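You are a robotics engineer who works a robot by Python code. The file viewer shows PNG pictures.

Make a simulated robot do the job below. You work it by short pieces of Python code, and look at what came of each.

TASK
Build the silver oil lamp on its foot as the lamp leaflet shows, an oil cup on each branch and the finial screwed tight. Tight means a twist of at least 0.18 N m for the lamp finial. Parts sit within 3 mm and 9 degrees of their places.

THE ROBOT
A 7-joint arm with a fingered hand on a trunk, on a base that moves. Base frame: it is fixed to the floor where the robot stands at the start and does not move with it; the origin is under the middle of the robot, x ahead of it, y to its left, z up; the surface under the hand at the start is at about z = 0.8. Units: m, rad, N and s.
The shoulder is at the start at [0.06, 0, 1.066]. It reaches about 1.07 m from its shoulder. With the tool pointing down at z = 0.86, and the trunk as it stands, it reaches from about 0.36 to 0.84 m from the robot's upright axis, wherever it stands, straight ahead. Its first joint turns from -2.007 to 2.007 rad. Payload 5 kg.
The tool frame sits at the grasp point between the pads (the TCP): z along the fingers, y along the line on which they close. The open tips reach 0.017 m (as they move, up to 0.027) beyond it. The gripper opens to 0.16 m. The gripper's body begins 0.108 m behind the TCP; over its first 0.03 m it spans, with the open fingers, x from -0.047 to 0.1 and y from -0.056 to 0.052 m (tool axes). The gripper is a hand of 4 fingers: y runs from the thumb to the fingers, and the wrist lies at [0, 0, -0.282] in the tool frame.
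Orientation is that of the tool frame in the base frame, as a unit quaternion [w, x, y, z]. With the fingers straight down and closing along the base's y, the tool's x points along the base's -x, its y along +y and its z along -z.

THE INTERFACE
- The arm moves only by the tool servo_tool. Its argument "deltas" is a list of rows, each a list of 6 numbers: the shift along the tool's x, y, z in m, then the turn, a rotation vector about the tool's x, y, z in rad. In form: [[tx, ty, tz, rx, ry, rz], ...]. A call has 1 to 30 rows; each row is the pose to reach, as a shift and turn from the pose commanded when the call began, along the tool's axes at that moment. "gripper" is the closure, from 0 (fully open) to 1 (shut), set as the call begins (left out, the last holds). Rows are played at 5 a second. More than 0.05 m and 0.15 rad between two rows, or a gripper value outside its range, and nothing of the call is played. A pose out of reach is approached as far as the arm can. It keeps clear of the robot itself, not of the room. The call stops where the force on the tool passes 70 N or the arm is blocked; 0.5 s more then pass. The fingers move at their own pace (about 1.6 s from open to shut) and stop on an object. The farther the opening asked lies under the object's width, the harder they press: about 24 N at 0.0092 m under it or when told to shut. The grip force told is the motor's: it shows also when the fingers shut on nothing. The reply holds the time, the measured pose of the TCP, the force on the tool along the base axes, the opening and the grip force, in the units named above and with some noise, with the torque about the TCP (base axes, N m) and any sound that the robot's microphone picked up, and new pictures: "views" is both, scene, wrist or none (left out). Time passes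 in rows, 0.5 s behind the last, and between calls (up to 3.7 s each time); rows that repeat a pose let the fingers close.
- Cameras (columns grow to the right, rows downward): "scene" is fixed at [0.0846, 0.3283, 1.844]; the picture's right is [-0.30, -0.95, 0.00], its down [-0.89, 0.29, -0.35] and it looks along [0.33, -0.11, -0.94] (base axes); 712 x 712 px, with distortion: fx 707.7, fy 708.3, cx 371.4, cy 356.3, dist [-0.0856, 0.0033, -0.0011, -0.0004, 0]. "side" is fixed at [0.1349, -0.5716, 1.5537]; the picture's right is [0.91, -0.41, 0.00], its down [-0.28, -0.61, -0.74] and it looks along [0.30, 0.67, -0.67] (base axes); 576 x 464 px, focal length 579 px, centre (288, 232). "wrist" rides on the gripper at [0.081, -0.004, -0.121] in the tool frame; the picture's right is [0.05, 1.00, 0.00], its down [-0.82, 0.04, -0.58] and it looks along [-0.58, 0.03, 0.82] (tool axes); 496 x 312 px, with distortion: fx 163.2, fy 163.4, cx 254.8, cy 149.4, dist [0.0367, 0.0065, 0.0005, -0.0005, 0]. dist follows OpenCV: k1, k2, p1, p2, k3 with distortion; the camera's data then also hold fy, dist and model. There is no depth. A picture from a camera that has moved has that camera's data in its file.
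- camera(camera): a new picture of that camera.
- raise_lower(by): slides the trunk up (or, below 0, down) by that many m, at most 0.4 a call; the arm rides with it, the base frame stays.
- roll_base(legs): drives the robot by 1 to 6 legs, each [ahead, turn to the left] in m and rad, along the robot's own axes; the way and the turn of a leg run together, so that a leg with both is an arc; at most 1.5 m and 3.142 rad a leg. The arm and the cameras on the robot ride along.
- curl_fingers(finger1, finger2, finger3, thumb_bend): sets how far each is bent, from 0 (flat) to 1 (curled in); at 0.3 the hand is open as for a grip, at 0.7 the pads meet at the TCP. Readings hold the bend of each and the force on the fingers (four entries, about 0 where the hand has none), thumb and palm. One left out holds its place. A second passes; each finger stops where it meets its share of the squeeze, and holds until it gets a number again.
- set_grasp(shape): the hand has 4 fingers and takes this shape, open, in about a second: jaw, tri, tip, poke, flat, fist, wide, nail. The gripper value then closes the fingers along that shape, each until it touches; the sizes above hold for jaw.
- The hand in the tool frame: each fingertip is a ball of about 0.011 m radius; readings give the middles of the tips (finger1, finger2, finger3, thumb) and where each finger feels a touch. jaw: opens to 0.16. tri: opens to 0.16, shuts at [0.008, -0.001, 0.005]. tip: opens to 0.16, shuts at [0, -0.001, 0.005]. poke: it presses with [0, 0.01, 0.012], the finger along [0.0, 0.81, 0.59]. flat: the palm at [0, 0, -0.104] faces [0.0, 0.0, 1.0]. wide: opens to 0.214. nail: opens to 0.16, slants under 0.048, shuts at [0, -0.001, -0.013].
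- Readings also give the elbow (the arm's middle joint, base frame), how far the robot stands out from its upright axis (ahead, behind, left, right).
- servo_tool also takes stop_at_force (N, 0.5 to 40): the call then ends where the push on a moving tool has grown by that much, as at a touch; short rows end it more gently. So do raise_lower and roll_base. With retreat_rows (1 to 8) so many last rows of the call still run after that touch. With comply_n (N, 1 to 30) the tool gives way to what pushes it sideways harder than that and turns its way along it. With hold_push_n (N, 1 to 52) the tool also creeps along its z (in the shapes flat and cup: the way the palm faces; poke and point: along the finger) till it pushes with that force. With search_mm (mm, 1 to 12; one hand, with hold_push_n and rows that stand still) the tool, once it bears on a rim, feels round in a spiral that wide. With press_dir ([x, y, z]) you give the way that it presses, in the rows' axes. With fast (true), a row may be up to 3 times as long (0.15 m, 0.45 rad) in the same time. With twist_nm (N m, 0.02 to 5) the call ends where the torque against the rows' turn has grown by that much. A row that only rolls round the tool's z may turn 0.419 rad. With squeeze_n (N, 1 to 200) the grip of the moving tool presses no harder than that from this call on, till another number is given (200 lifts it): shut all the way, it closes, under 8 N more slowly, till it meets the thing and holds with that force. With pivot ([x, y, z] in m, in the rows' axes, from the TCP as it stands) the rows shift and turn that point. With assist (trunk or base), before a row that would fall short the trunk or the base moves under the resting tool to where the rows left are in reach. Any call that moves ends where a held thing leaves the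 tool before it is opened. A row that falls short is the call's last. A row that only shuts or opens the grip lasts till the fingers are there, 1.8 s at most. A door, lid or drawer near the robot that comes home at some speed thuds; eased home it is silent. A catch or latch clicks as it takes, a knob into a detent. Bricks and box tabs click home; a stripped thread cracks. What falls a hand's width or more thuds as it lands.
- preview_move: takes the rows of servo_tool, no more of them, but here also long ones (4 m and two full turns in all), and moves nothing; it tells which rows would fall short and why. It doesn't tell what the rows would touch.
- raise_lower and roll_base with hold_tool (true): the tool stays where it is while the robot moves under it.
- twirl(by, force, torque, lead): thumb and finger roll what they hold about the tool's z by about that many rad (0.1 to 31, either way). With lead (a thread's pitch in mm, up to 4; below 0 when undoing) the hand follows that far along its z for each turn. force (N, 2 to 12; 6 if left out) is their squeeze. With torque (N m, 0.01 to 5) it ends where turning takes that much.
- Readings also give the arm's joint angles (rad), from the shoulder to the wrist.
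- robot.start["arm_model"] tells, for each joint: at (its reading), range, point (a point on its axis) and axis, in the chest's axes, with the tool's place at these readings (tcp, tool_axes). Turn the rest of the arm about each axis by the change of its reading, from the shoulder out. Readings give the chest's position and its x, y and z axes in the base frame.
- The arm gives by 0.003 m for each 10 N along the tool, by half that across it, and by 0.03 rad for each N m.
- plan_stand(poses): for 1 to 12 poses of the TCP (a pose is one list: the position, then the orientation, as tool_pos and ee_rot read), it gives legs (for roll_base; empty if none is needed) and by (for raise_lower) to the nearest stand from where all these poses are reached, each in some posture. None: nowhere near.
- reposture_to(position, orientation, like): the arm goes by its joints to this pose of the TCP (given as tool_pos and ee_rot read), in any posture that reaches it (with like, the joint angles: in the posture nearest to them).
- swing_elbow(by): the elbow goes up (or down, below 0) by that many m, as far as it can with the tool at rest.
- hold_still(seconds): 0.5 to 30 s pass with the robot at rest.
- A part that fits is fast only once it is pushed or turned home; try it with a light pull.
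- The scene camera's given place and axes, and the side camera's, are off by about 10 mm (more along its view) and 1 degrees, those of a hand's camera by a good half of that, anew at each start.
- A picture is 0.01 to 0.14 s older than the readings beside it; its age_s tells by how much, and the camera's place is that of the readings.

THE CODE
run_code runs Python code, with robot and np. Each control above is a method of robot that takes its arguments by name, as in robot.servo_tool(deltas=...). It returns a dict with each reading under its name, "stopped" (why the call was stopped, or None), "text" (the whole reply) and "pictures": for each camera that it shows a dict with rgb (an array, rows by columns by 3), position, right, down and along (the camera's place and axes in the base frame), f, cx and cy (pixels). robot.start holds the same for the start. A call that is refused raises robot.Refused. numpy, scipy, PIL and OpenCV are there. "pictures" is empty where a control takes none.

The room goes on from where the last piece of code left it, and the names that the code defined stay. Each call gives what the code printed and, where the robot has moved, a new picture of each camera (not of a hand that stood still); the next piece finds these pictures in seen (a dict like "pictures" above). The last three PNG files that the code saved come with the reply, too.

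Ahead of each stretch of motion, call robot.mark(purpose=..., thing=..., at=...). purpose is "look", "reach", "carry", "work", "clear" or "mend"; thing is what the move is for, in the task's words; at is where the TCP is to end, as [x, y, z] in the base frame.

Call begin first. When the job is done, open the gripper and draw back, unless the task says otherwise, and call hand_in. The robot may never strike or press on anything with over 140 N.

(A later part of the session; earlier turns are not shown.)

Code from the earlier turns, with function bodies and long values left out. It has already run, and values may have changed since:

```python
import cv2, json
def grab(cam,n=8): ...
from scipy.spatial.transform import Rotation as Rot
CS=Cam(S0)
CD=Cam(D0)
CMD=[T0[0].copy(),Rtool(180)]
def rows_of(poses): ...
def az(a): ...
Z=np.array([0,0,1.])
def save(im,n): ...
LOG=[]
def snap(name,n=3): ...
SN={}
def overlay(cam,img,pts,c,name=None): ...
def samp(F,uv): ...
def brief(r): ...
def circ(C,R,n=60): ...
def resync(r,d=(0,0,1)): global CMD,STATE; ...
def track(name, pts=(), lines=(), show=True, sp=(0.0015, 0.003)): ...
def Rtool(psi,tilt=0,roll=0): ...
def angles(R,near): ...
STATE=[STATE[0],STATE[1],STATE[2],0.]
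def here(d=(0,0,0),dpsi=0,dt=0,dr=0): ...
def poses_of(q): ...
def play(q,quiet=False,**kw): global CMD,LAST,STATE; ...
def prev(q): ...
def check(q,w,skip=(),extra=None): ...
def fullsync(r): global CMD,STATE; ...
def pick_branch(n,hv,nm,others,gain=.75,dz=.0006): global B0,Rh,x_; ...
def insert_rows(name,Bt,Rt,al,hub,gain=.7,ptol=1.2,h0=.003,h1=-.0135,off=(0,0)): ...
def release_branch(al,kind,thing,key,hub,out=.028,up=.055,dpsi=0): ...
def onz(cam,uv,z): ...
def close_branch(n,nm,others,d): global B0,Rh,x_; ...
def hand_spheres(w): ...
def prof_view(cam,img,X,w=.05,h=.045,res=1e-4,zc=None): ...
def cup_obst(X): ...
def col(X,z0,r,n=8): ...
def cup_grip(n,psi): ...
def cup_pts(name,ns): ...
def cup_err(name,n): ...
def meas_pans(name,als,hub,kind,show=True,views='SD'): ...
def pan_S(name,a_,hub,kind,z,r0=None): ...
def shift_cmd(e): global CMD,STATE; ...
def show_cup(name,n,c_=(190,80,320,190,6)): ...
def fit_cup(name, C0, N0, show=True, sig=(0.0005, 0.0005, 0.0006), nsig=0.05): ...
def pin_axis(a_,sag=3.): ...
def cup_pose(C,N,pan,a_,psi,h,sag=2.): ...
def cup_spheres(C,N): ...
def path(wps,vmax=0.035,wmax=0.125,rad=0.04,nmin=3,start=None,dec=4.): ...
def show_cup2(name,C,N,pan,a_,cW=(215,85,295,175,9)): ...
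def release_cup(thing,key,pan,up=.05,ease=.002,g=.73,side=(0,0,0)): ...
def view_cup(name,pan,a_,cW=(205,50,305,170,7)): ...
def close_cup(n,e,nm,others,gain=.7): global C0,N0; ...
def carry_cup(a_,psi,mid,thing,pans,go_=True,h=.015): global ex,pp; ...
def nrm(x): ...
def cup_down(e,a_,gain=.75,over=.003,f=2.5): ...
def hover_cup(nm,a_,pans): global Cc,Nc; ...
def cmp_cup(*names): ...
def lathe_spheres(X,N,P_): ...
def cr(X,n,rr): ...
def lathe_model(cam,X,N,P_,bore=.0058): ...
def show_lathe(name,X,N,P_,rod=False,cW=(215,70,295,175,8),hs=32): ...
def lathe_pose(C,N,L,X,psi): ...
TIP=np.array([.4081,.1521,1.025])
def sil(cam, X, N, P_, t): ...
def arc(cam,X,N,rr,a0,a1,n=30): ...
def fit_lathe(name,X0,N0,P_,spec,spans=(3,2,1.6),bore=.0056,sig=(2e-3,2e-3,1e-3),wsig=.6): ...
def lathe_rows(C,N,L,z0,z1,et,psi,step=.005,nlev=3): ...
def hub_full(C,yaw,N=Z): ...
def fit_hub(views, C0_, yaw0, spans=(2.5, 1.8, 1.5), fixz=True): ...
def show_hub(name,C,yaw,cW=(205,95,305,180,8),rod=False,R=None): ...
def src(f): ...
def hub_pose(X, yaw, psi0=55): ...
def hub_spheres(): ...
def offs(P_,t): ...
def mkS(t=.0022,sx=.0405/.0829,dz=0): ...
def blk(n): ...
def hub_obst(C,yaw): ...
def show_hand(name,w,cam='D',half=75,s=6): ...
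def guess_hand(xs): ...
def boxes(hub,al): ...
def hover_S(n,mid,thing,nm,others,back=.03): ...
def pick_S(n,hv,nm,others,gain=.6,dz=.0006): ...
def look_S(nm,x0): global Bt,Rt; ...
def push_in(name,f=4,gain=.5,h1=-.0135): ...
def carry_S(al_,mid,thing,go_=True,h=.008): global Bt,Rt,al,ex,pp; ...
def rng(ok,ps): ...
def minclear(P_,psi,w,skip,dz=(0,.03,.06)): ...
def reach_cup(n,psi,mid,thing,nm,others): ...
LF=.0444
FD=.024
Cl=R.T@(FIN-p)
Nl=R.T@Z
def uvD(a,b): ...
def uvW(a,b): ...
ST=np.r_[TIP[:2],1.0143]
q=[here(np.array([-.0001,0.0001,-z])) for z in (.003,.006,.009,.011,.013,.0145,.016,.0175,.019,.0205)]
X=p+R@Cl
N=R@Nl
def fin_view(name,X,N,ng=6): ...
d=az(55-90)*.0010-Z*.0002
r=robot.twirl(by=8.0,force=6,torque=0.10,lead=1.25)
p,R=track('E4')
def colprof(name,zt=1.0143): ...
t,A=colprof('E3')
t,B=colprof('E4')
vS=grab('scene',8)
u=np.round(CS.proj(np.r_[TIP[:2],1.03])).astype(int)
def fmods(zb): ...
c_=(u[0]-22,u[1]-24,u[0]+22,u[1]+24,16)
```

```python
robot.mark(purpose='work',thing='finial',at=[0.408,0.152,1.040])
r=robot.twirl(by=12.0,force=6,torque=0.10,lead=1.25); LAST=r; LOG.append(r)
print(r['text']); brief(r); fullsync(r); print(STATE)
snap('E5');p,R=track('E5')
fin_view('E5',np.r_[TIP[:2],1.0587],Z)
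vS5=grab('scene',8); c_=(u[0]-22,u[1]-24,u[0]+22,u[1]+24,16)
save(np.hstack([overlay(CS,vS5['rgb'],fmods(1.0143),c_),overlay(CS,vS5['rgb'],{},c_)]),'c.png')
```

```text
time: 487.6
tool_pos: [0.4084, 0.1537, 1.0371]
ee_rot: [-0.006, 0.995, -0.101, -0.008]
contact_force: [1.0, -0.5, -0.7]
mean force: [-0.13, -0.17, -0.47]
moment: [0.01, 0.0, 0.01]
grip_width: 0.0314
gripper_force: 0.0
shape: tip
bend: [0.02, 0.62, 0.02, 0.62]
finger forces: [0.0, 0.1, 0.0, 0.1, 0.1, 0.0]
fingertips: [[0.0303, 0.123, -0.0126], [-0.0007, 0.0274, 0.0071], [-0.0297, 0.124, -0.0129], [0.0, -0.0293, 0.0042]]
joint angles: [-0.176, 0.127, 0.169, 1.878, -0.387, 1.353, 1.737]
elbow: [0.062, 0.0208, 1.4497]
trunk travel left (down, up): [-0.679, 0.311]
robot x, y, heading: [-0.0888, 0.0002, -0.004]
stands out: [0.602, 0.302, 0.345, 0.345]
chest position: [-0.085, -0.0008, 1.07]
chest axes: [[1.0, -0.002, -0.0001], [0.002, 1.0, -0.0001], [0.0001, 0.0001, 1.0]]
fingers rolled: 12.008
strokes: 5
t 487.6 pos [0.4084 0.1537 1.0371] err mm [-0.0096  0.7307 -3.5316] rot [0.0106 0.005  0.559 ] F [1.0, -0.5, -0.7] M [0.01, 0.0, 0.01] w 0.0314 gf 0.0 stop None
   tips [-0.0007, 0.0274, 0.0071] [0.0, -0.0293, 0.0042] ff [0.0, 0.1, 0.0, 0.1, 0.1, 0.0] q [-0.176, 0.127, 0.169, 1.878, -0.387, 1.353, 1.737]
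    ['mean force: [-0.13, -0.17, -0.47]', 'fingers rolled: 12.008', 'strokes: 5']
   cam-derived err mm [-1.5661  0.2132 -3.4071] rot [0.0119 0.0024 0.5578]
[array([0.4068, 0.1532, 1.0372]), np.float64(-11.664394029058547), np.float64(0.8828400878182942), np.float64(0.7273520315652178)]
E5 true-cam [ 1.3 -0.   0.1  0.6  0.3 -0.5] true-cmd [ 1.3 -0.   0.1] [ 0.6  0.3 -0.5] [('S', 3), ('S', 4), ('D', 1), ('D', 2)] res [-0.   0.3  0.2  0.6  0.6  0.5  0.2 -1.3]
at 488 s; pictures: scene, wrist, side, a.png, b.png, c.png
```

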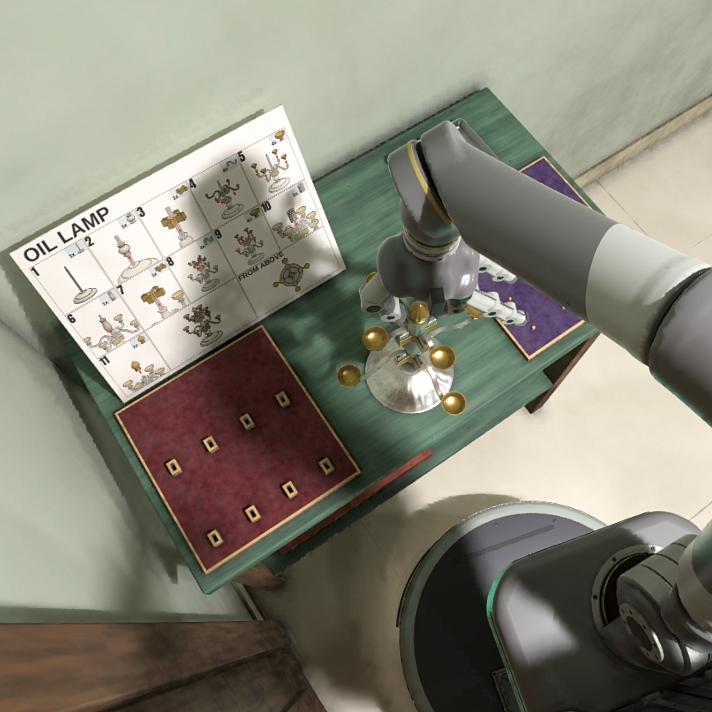

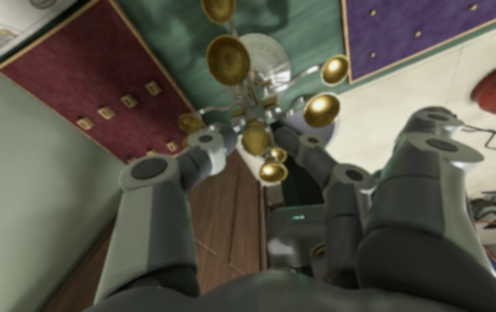

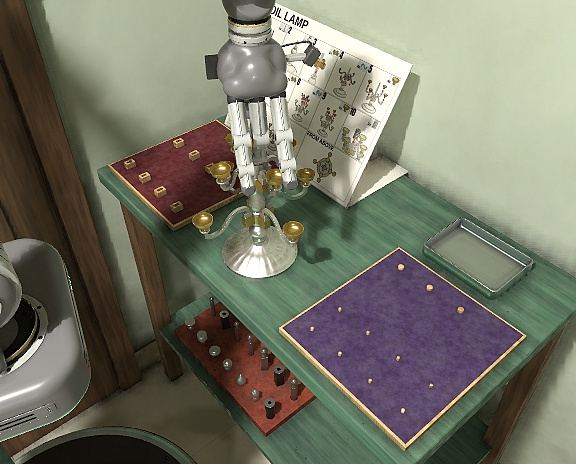

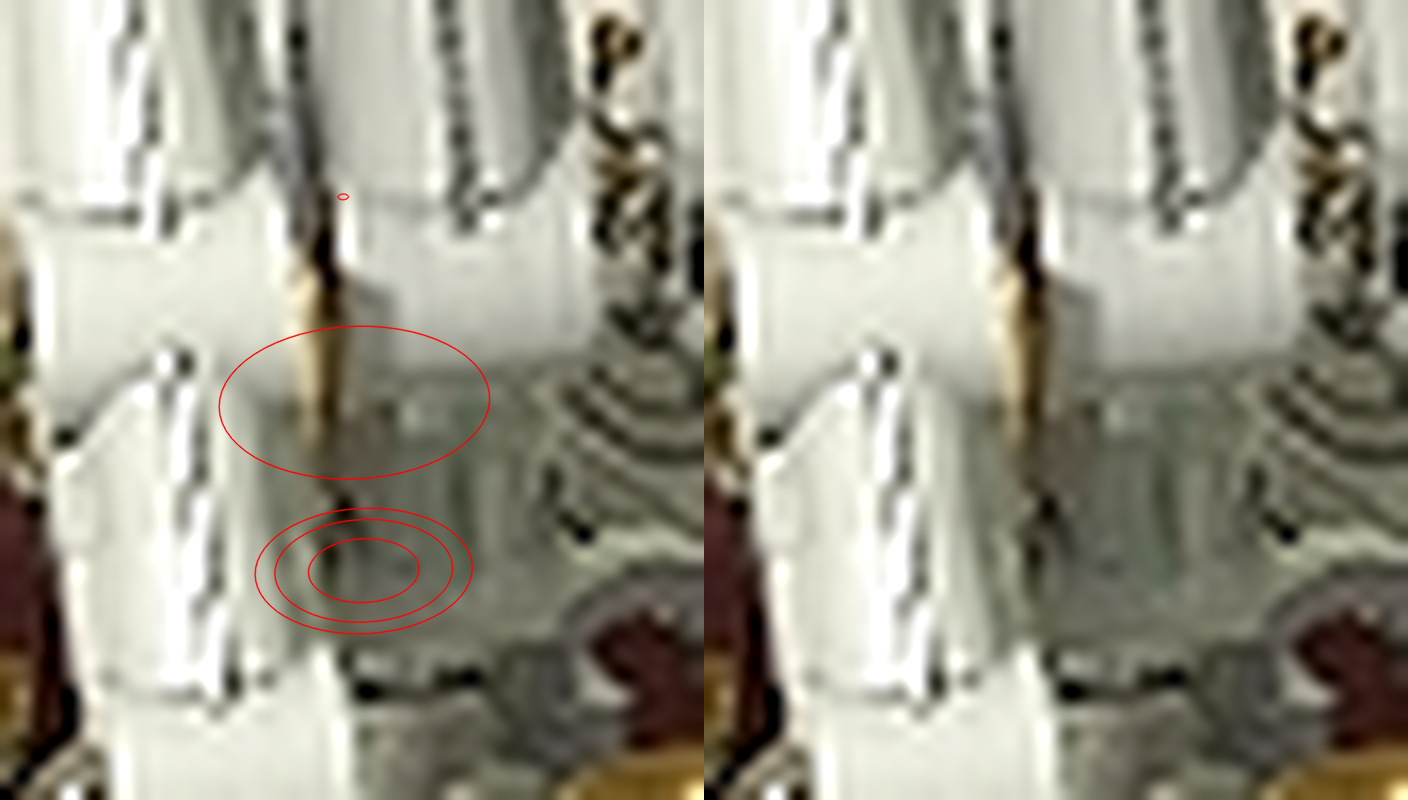

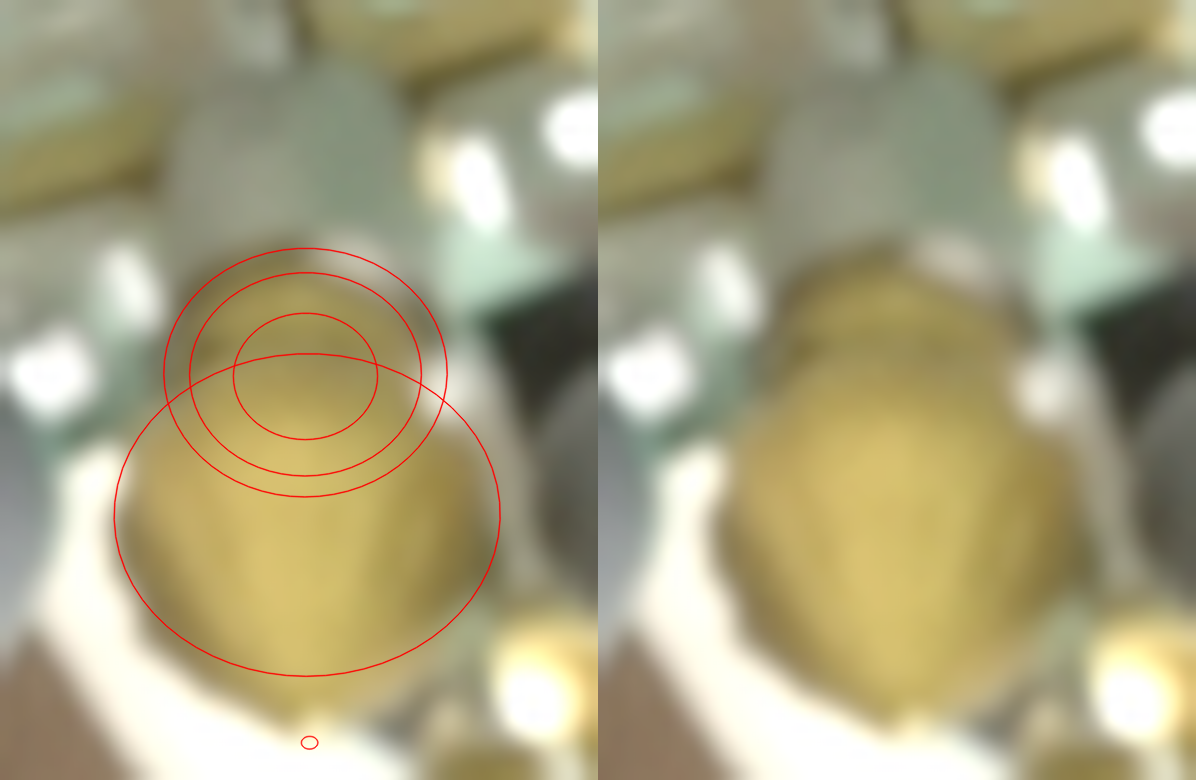

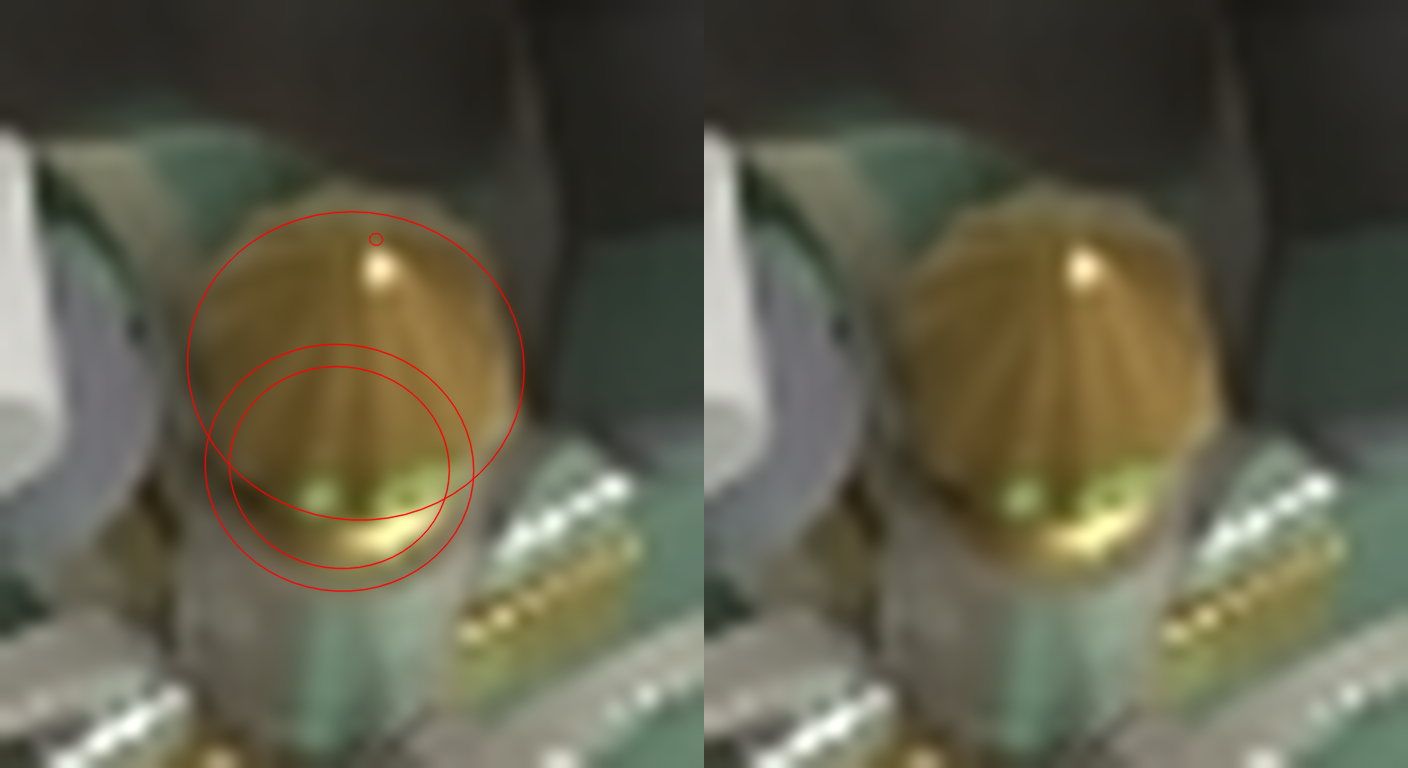

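```python
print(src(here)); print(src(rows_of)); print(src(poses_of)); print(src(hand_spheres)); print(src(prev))
p,R=SN['E5']['T']; print(p,angles(R,STATE[1]),STATE)
s=here(); dz=1.0400-p[2]
base=s+np.r_[0.0001,-0.0005,dz,0,-s[4]*.85,-s[5]*.85]
qa=[s+(base-s)*f for f in (.5,1,1,1)]
qb=[base+np.r_[0,0,0,-np.degrees(.08)*(i+1),0,0] for i in range(20)]
print(prev(np.vstack([qa,qb]))); print(check(np.vstack([qa,qb]),.024))
# has the lamp moved?
A=SN['E1']['S']['rgb'].astype(float); B=vS5['rgb'].astype(float)
for nm,(x,y) in {'cupL':(348,375),'cupB':(454,403),'cupU':(442,356),'foot':(405,408)}.items():
    a_=A[y-16:y+16,x-16:x+16]; a_=(a_[...,0]-a_[...,1]*.5-a_[...,2]*.5).astype(np.float32) if nm!='foot' else a_.mean(2).astype(np.float32)
    b_=B[y-16:y+16,x-16:x+16]; b_=(b_[...,0]-b_[...,1]*.5-b_[...,2]*.5).astype(np.float32) if nm!='foot' else b_.mean(2).astype(np.float32)
    print(nm,np.round(cv2.phaseCorrelate(a_,b_,cv2.createHanningWindow((32,32),cv2.CV_32F))[0],2))
```

```text
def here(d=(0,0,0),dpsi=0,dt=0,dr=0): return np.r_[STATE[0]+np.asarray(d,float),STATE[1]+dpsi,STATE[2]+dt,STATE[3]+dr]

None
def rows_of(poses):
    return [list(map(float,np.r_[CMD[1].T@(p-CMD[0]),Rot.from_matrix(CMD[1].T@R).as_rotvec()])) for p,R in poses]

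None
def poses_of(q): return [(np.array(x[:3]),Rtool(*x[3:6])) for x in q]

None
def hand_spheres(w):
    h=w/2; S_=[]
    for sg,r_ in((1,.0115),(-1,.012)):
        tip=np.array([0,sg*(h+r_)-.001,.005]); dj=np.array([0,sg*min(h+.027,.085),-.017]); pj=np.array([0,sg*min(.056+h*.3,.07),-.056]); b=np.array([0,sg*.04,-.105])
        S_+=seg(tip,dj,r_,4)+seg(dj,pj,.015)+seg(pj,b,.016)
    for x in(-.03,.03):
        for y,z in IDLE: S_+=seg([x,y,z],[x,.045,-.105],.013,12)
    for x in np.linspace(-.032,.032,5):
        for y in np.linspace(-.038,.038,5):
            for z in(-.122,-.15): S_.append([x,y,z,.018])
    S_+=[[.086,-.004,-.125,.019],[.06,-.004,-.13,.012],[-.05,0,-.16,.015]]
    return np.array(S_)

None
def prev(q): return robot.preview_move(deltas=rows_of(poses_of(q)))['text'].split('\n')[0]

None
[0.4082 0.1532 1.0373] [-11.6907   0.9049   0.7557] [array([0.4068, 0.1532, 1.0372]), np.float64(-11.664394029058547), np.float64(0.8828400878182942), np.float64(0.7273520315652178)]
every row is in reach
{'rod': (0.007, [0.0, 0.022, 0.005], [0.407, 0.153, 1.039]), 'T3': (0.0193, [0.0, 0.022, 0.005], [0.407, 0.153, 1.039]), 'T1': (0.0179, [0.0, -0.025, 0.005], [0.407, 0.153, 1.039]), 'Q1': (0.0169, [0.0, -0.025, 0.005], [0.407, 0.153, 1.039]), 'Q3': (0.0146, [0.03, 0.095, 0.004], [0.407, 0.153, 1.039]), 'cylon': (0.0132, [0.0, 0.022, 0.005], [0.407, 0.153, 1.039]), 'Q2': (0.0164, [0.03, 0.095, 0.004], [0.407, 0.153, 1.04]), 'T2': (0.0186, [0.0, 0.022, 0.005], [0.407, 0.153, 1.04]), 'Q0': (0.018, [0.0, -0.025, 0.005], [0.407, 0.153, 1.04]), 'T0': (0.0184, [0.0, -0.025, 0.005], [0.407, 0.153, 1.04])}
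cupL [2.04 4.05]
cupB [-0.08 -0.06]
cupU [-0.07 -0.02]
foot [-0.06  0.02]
at 488 s; pictures: scene, wrist, side
```

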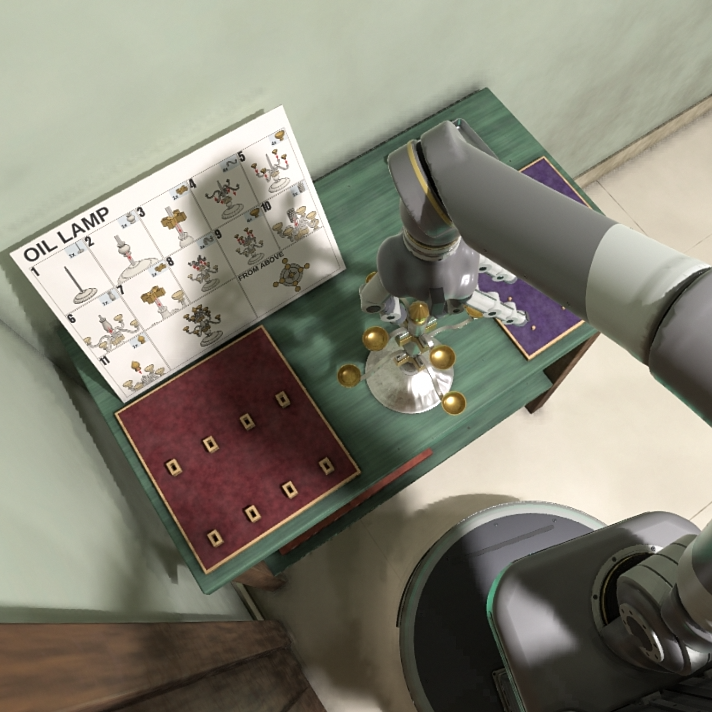

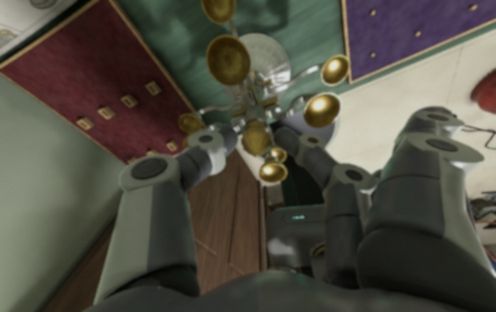

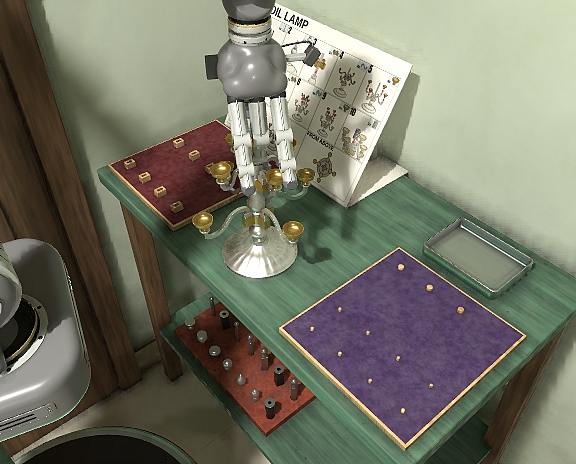

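```python
robot.mark(purpose='work',thing='finial',at=[0.408,0.152,1.040])
r=play(qa[:2])
r=play([base]*3,gripper=1,squeeze_n=16)
r=play(qb[:16],twist_nm=0.12)
print(r['text'])
if r['stopped']: 
    ps=angles(r['cp'][1],STATE[1])[0]; STATE[1]=ps; CMD[1]=Rtool(*STATE[1:4])
print(STATE)
```

```text
t 488.5 pos [0.4075 0.1515 1.0402] err mm [ 0.5565 -1.1825  0.2553] rot [-0.0023 -0.0019  0.0013] F [-0.5, 0.2, -0.6] M [-0.02, -0.01, -0.02] w 0.0314 gf 0.0 stop None
   tips [-0.0007, 0.0274, 0.0071] [0.0, -0.0293, 0.0042] ff [0.1, 0.0, 0.0, 0.0, 0.0, 0.0] q [-0.183, 0.117, 0.171, 1.883, -0.405, 1.349, 1.752]
    ["joints allow a turn about the tool's z of: [1.222, -4.712]"]
   cam-derived err mm [ 0.5755 -1.4631 -1.0796] rot [-0.0013 -0.005   0.0004]
t 490.2 pos [0.4089 0.1524 1.0402] err mm [ 1.9565 -0.2825  0.2553] rot [-0.0021  0.0001  0.0032] F [-0.9, -0.6, -0.5] M [0.04, 0.0, 0.04] w 0.024 gf 16.1 stop None
   tips [-0.0006, 0.0222, 0.0064] [-0.0002, -0.0245, 0.0036] ff [0.1, 14.6, 0.1, 0.1, 13.8, 0.1] q [-0.183, 0.119, 0.171, 1.883, -0.405, 1.347, 1.752]
    ['mean force: [-0.05, -0.29, 0.05]', 'touch: [-, [-0.0013, 0.0133, 0.0051], -, [0.0007, -0.0133, 0.0049]]', "joints allow a turn about the tool's z of: [1.222, -4.712]"]
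   cam-derived err mm [ 1.1342 -0.6762  0.1688] rot [-0.0016 -0.0031  0.0012]
t 493.9 pos [0.4079 0.1524 1.0393] err mm [ 0.9565 -0.2825 -0.6447] rot [-0.0037 -0.0026  0.0019] F [0.1, 0.2, -0.3] M [-0.05, -0.02, 0.01] w 0.0237 gf 15.7 stop None
   tips [-0.0006, 0.0222, 0.0064] [-0.0002, -0.0245, 0.0036] ff [0.0, 14.6, 0.1, 0.1, 14.4, 0.1] q [-0.426, 0.115, -0.089, 1.887, -0.37, 1.34, 3.009]
    ['touch: [-, [-0.001, 0.0137, 0.0051], -, [0.0016, -0.0139, 0.0048]]', "joints allow a turn about the tool's z of: [0.0, -6.109]"]
   cam-derived err mm [ 1.139  -0.3417 -0.2065] rot [-0.0047 -0.0057  0.0017]
time: 493.9
tool_pos: [0.4079, 0.1524, 1.0393]
ee_rot: [-0.001, 0.738, -0.675, 0.002]
contact_force: [0.1, 0.2, -0.3]
moment: [-0.05, -0.02, 0.01]
grip_width: 0.0237
gripper_force: 15.7
shape: tip
bend: [0.27, 0.65, 0.19, 0.64]
finger forces: [0.0, 14.6, 0.1, 0.1, 14.4, 0.1]
fingertips: [[0.0299, 0.0939, 0.0034], [-0.0006, 0.0222, 0.0064], [-0.0299, 0.1017, 0.0016], [-0.0002, -0.0245, 0.0036]]
touch: [-, [-0.001, 0.0137, 0.0051], -, [0.0016, -0.0139, 0.0048]]
joint angles: [-0.426, 0.115, -0.089, 1.887, -0.37, 1.34, 3.009]
elbow: [0.0527, 0.0291, 1.4514]
joints allow a turn about the tool's z of: [0.0, -6.109]
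trunk travel left (down, up): [-0.679, 0.311]
robot x, y, heading: [-0.0888, 0.0002, -0.004]
stands out: [0.572, 0.302, 0.345, 0.345]
chest position: [-0.0851, -0.0008, 1.0703]
chest axes: [[1.0, -0.002, 0.0], [0.002, 1.0, -0.0001], [0.0, 0.0001, 1.0]]
[array([0.4069, 0.1527, 1.0399]), np.float64(-85.00299180580392), np.float64(0.13242601317274416), np.float64(0.10910280473478273)]
at 494 s; pictures: scene, wrist, side
```

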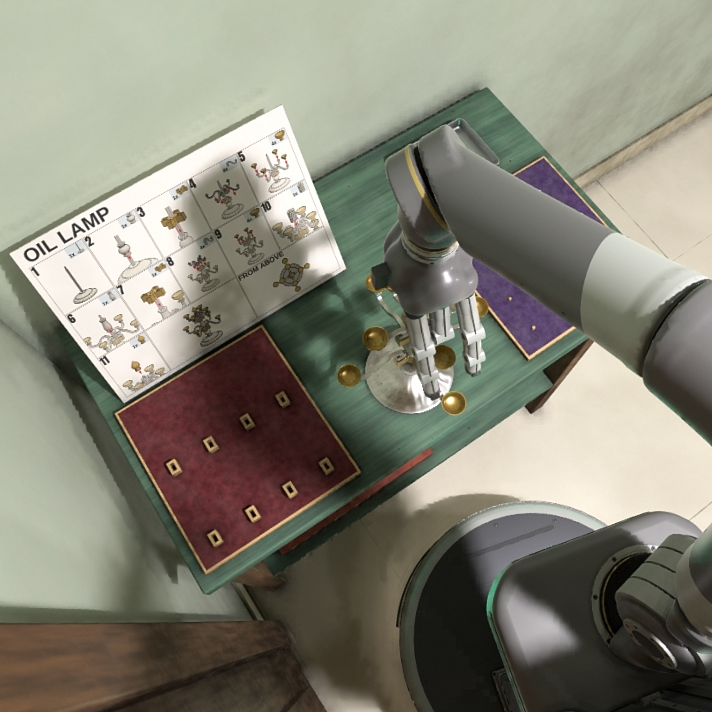

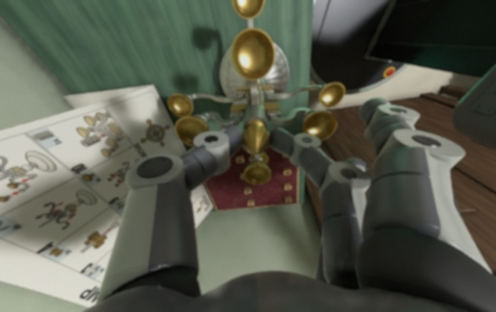

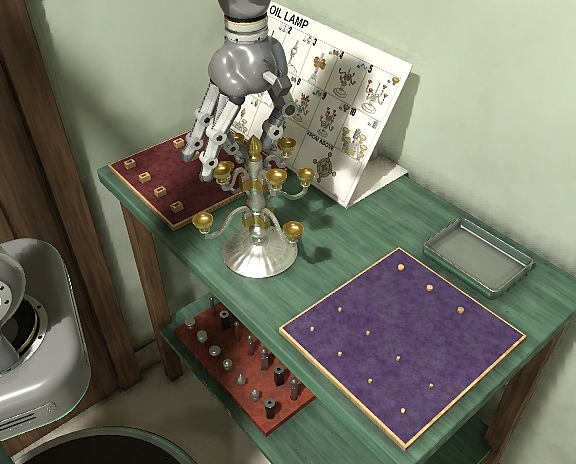

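```python
snap('E6');p,R=track('E6')
fin_view('E6',np.r_[TIP[:2],1.0587],Z,8)
cD_=(236,124,272,172,20)
save(np.hstack([overlay(CD,SN[k]['D8']['rgb'],{},cD_) for k in('E3','E6')]),'c.png')
def sprof(name):
    F=SN[name]['D8']['rgb'].astype(float); zs=np.arange(1.000,1.068,.001)
    uv=np.array([CD.proj(np.r_[TIP[:2],z]) for z in zs]); uv=uv[:,None]+np.array([[-.5,0],[0,0],[.5,0]])[None]
    return zs,np.array([samp(F[...,k],uv).mean(1) for k in range(3)]).T
zs,A=sprof('E3'); _,B=sprof('E6')
for z,a_,b_ in zip(zs,A,B):
    if z<1.022 or z>1.052: print(round(z,3),np.round(a_).astype(int),np.round(b_).astype(int))
```

```text
E6 true-cam [ 0.1  0.1 -0.3  0.2  0.4 -0.4] true-cmd [ 1.3 -0.2 -0.5] [-4.5 -5.3  1.3] [('S', 2), ('D', 0), ('D', 1)] res [ 0.1  0.6  0.8 -0.4 -0.2  0. ]
1.0 [144 142 117] [155 156 132]
1.001 [140 139 114] [150 152 127]
1.002 [132 133 108] [141 145 119]
1.003 [149 151 126] [151 157 130]
1.004 [183 187 161] [179 184 156]
1.005 [163 167 142] [168 171 140]
1.006 [76 78 55] [107 104  69]
1.007 [22 21 -2] [80 71 30]
1.008 [43 39 17] [119 104  56]
1.009 [58 52 32] [145 125  71]
1.01 [35 28 11] [124 102  42]
1.011 [45 34 12] [129 109  44]
1.012 [108  92  54] [189 176 109]
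1.013 [161 141  90] [248 241 176]
1.014 [166 145  91] [258 253 194]
1.015 [129 109  61] [208 199 146]
1.016 [75 57 18] [123 110  57]
1.017 [46 30 -6] [76 61  5]
1.018 [56 40  2] [84 72 12]
1.019 [80 67 23] [100  89  29]
1.02 [101  89  43] [103  92  33]
1.021 [109  98  49] [107  94  36]
1.022 [105  96  44] [113 100  41]
1.053 [166 143  80] [122 103  53]
1.054 [179 156  95] [116  98  53]
1.055 [180 157  99] [88 72 33]
1.056 [158 137  81] [53 40  6]
1.057 [136 116  65] [71 61 33]
1.058 [114  96  51] [141 133 110]
1.059 [70 55 17] [196 189 170]
1.06 [53 40 10] [218 212 194]
1.061 [137 128 105] [219 213 196]
1.062 [243 239 220] [214 208 191]
1.063 [263 258 242] [215 209 192]
1.064 [240 234 218] [218 211 195]
1.065 [235 228 213] [218 212 195]
1.066 [237 232 217] [217 211 194]
1.067 [239 233 218] [216 211 193]
1.068 [240 235 220] [219 213 196]
at 494 s; pictures: a.png, b.png, c.png
```

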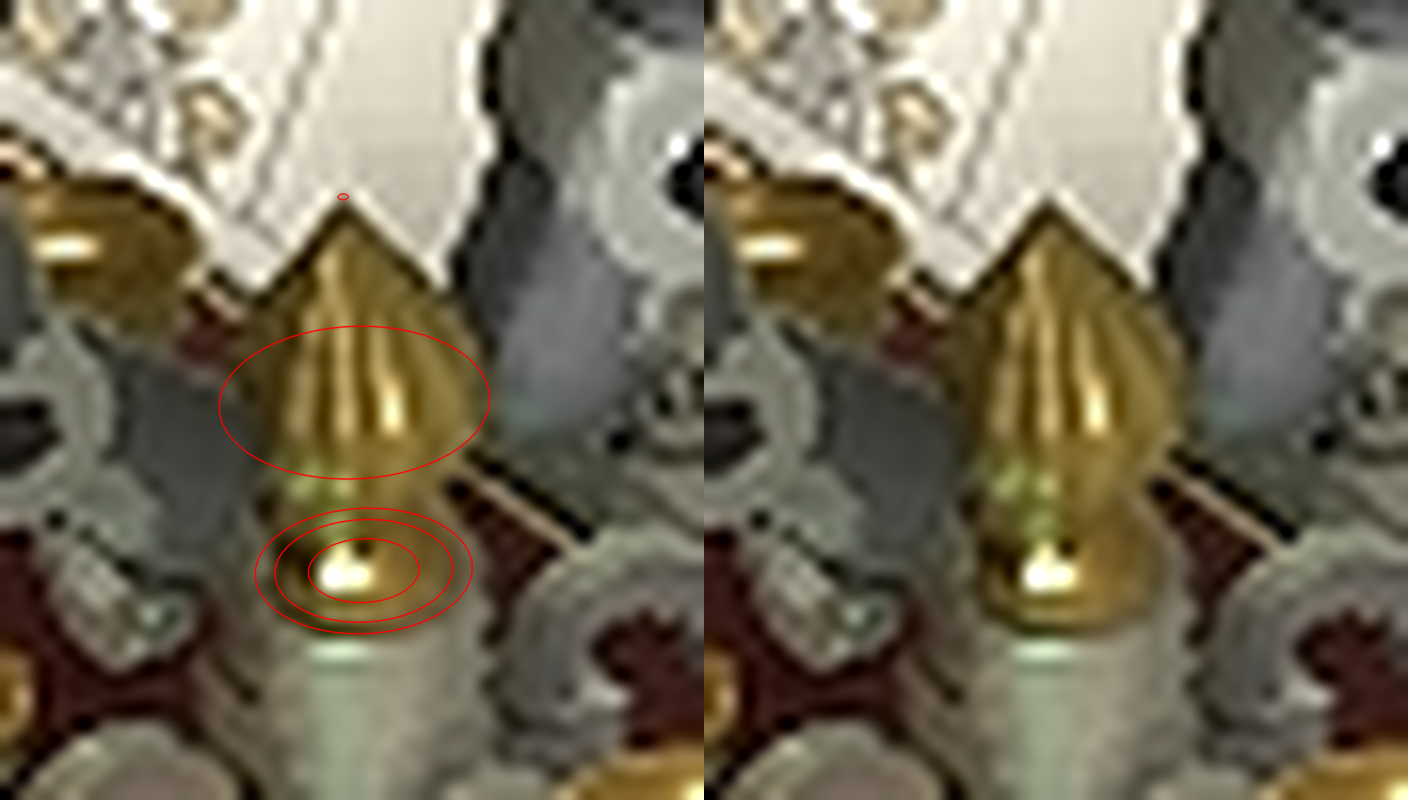

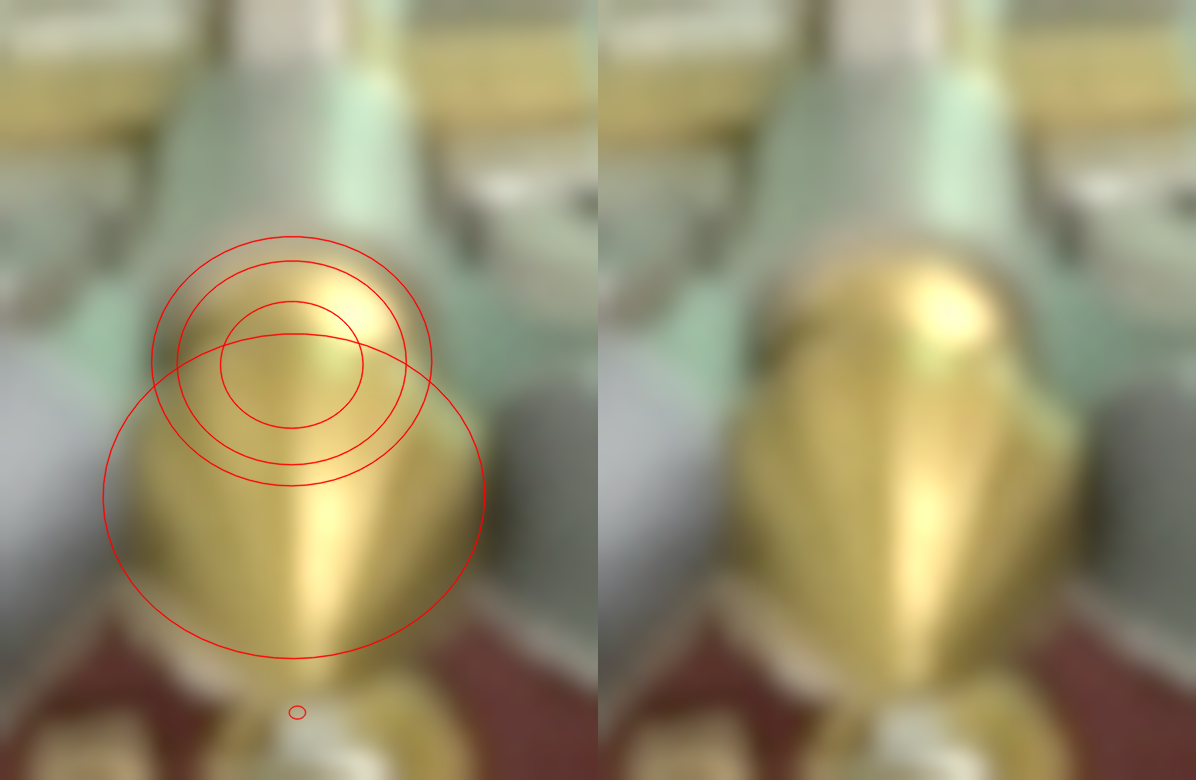

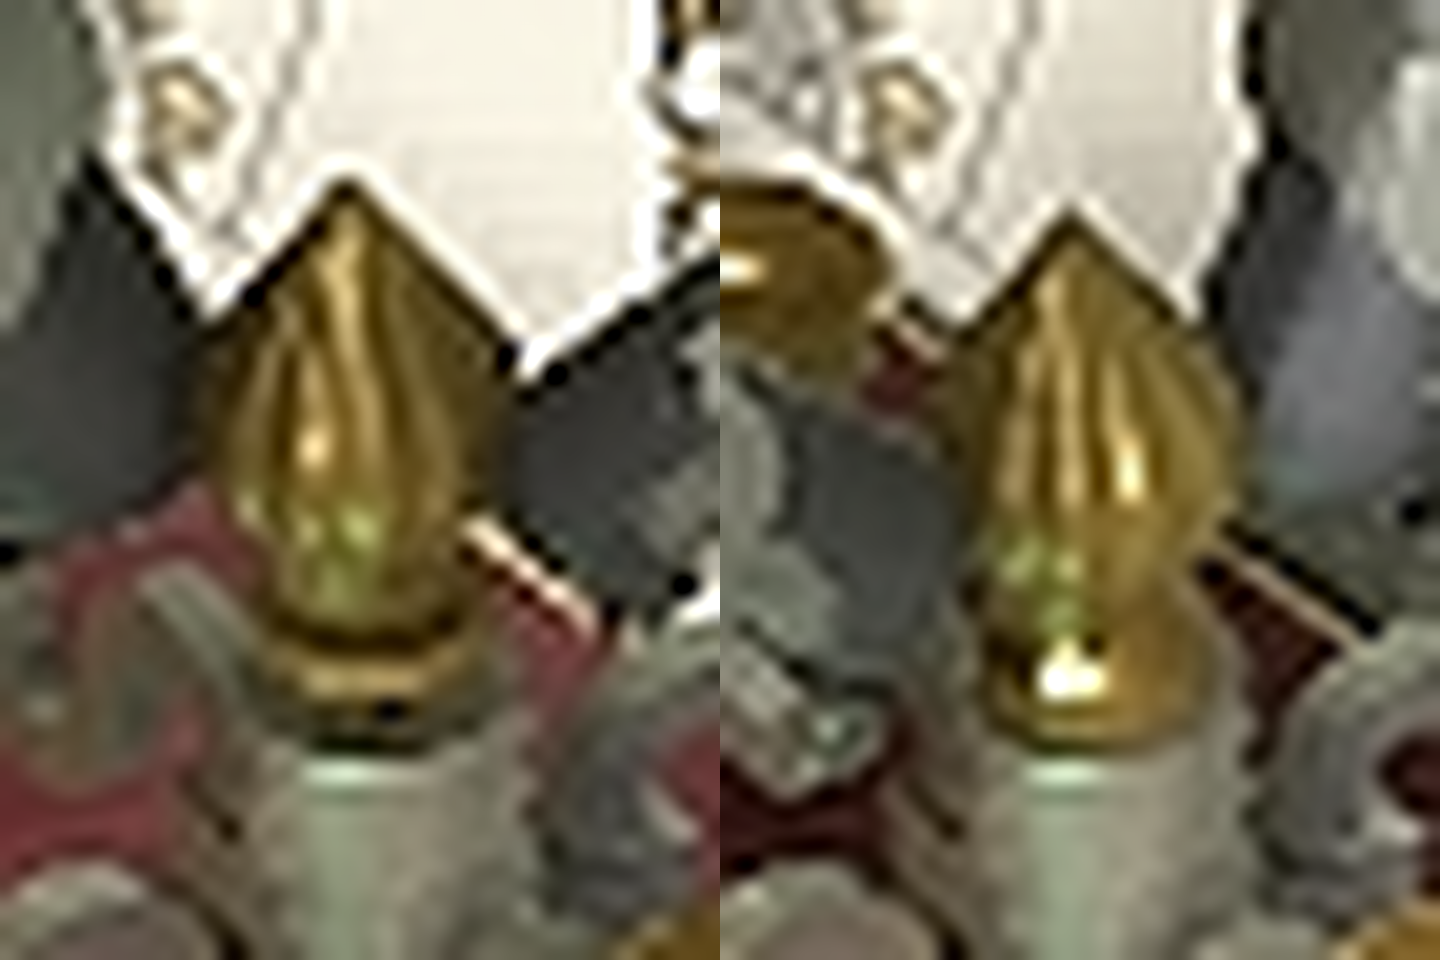

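```python
def roll_rows(th,**kw):
    global LAST,CMD,STATE
    r=robot.servo_tool(deltas=[[0,0,0,0,0,float(t)] for t in th],**kw); LAST=r; LOG.append(r)
    CMD[1]=CMD[1]@Rot.from_rotvec([0,0,th[-1]]).as_matrix(); a_=angles(CMD[1],STATE[1]-np.degrees(th[-1])); STATE=[STATE[0],*a_]
    brief(r)
    if r['stopped']:
        d_=Rot.from_matrix(CMD[1].T@r['cp'][1]).as_rotvec()[2]; CMD[1]=CMD[1]@Rot.from_rotvec([0,0,d_]).as_matrix()
        STATE=[STATE[0],*angles(CMD[1],STATE[1]-np.degrees(d_))]; print('turned',round(th[-1]+d_,3))
    return r
th=-np.cumsum([0.02,.12,.25,.36,.4,.4,.4,.4,.33,.2,.09,.03]); print(th)
qq=np.array([here(dpsi=-np.degrees(t)) for t in np.linspace(0,th[-1],30)])
c=check(qq,.036); print(c); assert all(x[0]>.004 for x in c.values())
t=robot.preview_move(deltas=[[0,0,0,0,0,float(t)] for t in th])['text']; print(t[:200]); assert t.startswith('every row')
robot.mark(purpose='work',thing='finial',at=[0.408,0.152,1.040])
r=roll_rows(th,gripper=0.77); print(STATE)
snap('E7');p,R=track('E7'); print('rod in tool',R.T@(np.r_[TIP[:2],1.0345]-p)*1e3)
fin_view('E7',np.r_[TIP[:2],1.0587],Z,4)
```

```text
[-0.02 -0.14 -0.39 -0.75 -1.15 -1.55 -1.95 -2.35 -2.68 -2.88 -2.97 -3.  ]
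{'rod': (0.0123, [0.0, 0.028, 0.005], [0.407, 0.153, 1.04]), 'T0': (0.0183, [0.0, -0.031, 0.005], [0.407, 0.153, 1.04]), 'T2': (0.0184, [0.0, 0.028, 0.005], [0.407, 0.153, 1.04]), 'Q0': (0.0137, [0.0, -0.031, 0.005], [0.407, 0.153, 1.04]), 'Q2': (0.0135, [0.0, -0.031, 0.005], [0.407, 0.153, 1.04]), 'cylon': (0.0177, [0.0, 0.028, 0.005], [0.407, 0.153, 1.04]), 'Q1': (0.0122, [0.0, -0.031, 0.005], [0.407, 0.153, 1.04]), 'Q3': (0.0154, [0.03, 0.095, 0.004], [0.407, 0.153, 1.04]), 'T1': (0.0181, [0.0, -0.031, 0.005], [0.407, 0.153, 1.04]), 'T3': (0.0186, [0.0, 0.028, 0.005], [0.407, 0.153, 1.04])}
every row is in reach
fingertips at the last pose, as now bent (base frame): [[0.505, 0.177, 1.036], [0.429, 0.151, 1.034], [0.508, 0.117, 1.038], [0.384, 0.153, 1.035]]
t 496.7 pos [0.4072 0.1516 1.0392] err mm [ 0.2565 -1.0825 -0.7447] rot [-0.004  -0.0025  0.0006] F [-0.4, -0.8, -0.1] M [0.0, 0.01, -0.03] w 0.0371 gf 0.0 stop None
   tips [0.0, 0.0298, 0.0063] [0.0001, -0.0315, 0.0039] ff [0.1, 0.0, 0.0, 0.0, 0.1, 0.1] q [-0.243, 0.115, 0.106, 1.887, -0.394, 1.342, 0.031]
    ["joints allow a turn about the tool's z of: [2.967, -2.967]"]
   cam-derived err mm [-0.29   -2.3846 -1.0063] rot [-0.0066  0.0016 -0.0016]
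[array([0.4069, 0.1527, 1.0399]), np.float64(86.8843586233788), np.float64(-0.1464971953448072), np.float64(-0.0893230200161796)]
E7 true-cam [ 0.9  1.   0.2 -0.2  0.4 -0.3] true-cmd [ 0.6 -1.4 -0.8] [-6.9  2.  -1.9] [('S', 5), ('D', 3), ('D', 4)] res [ 0.2  0.5  0.3  0.2  0.1 -0.5]
rod in tool [0.8644 0.5498 4.6533]
at 497 s; pictures: scene, wrist, side, a.png, b.png
```

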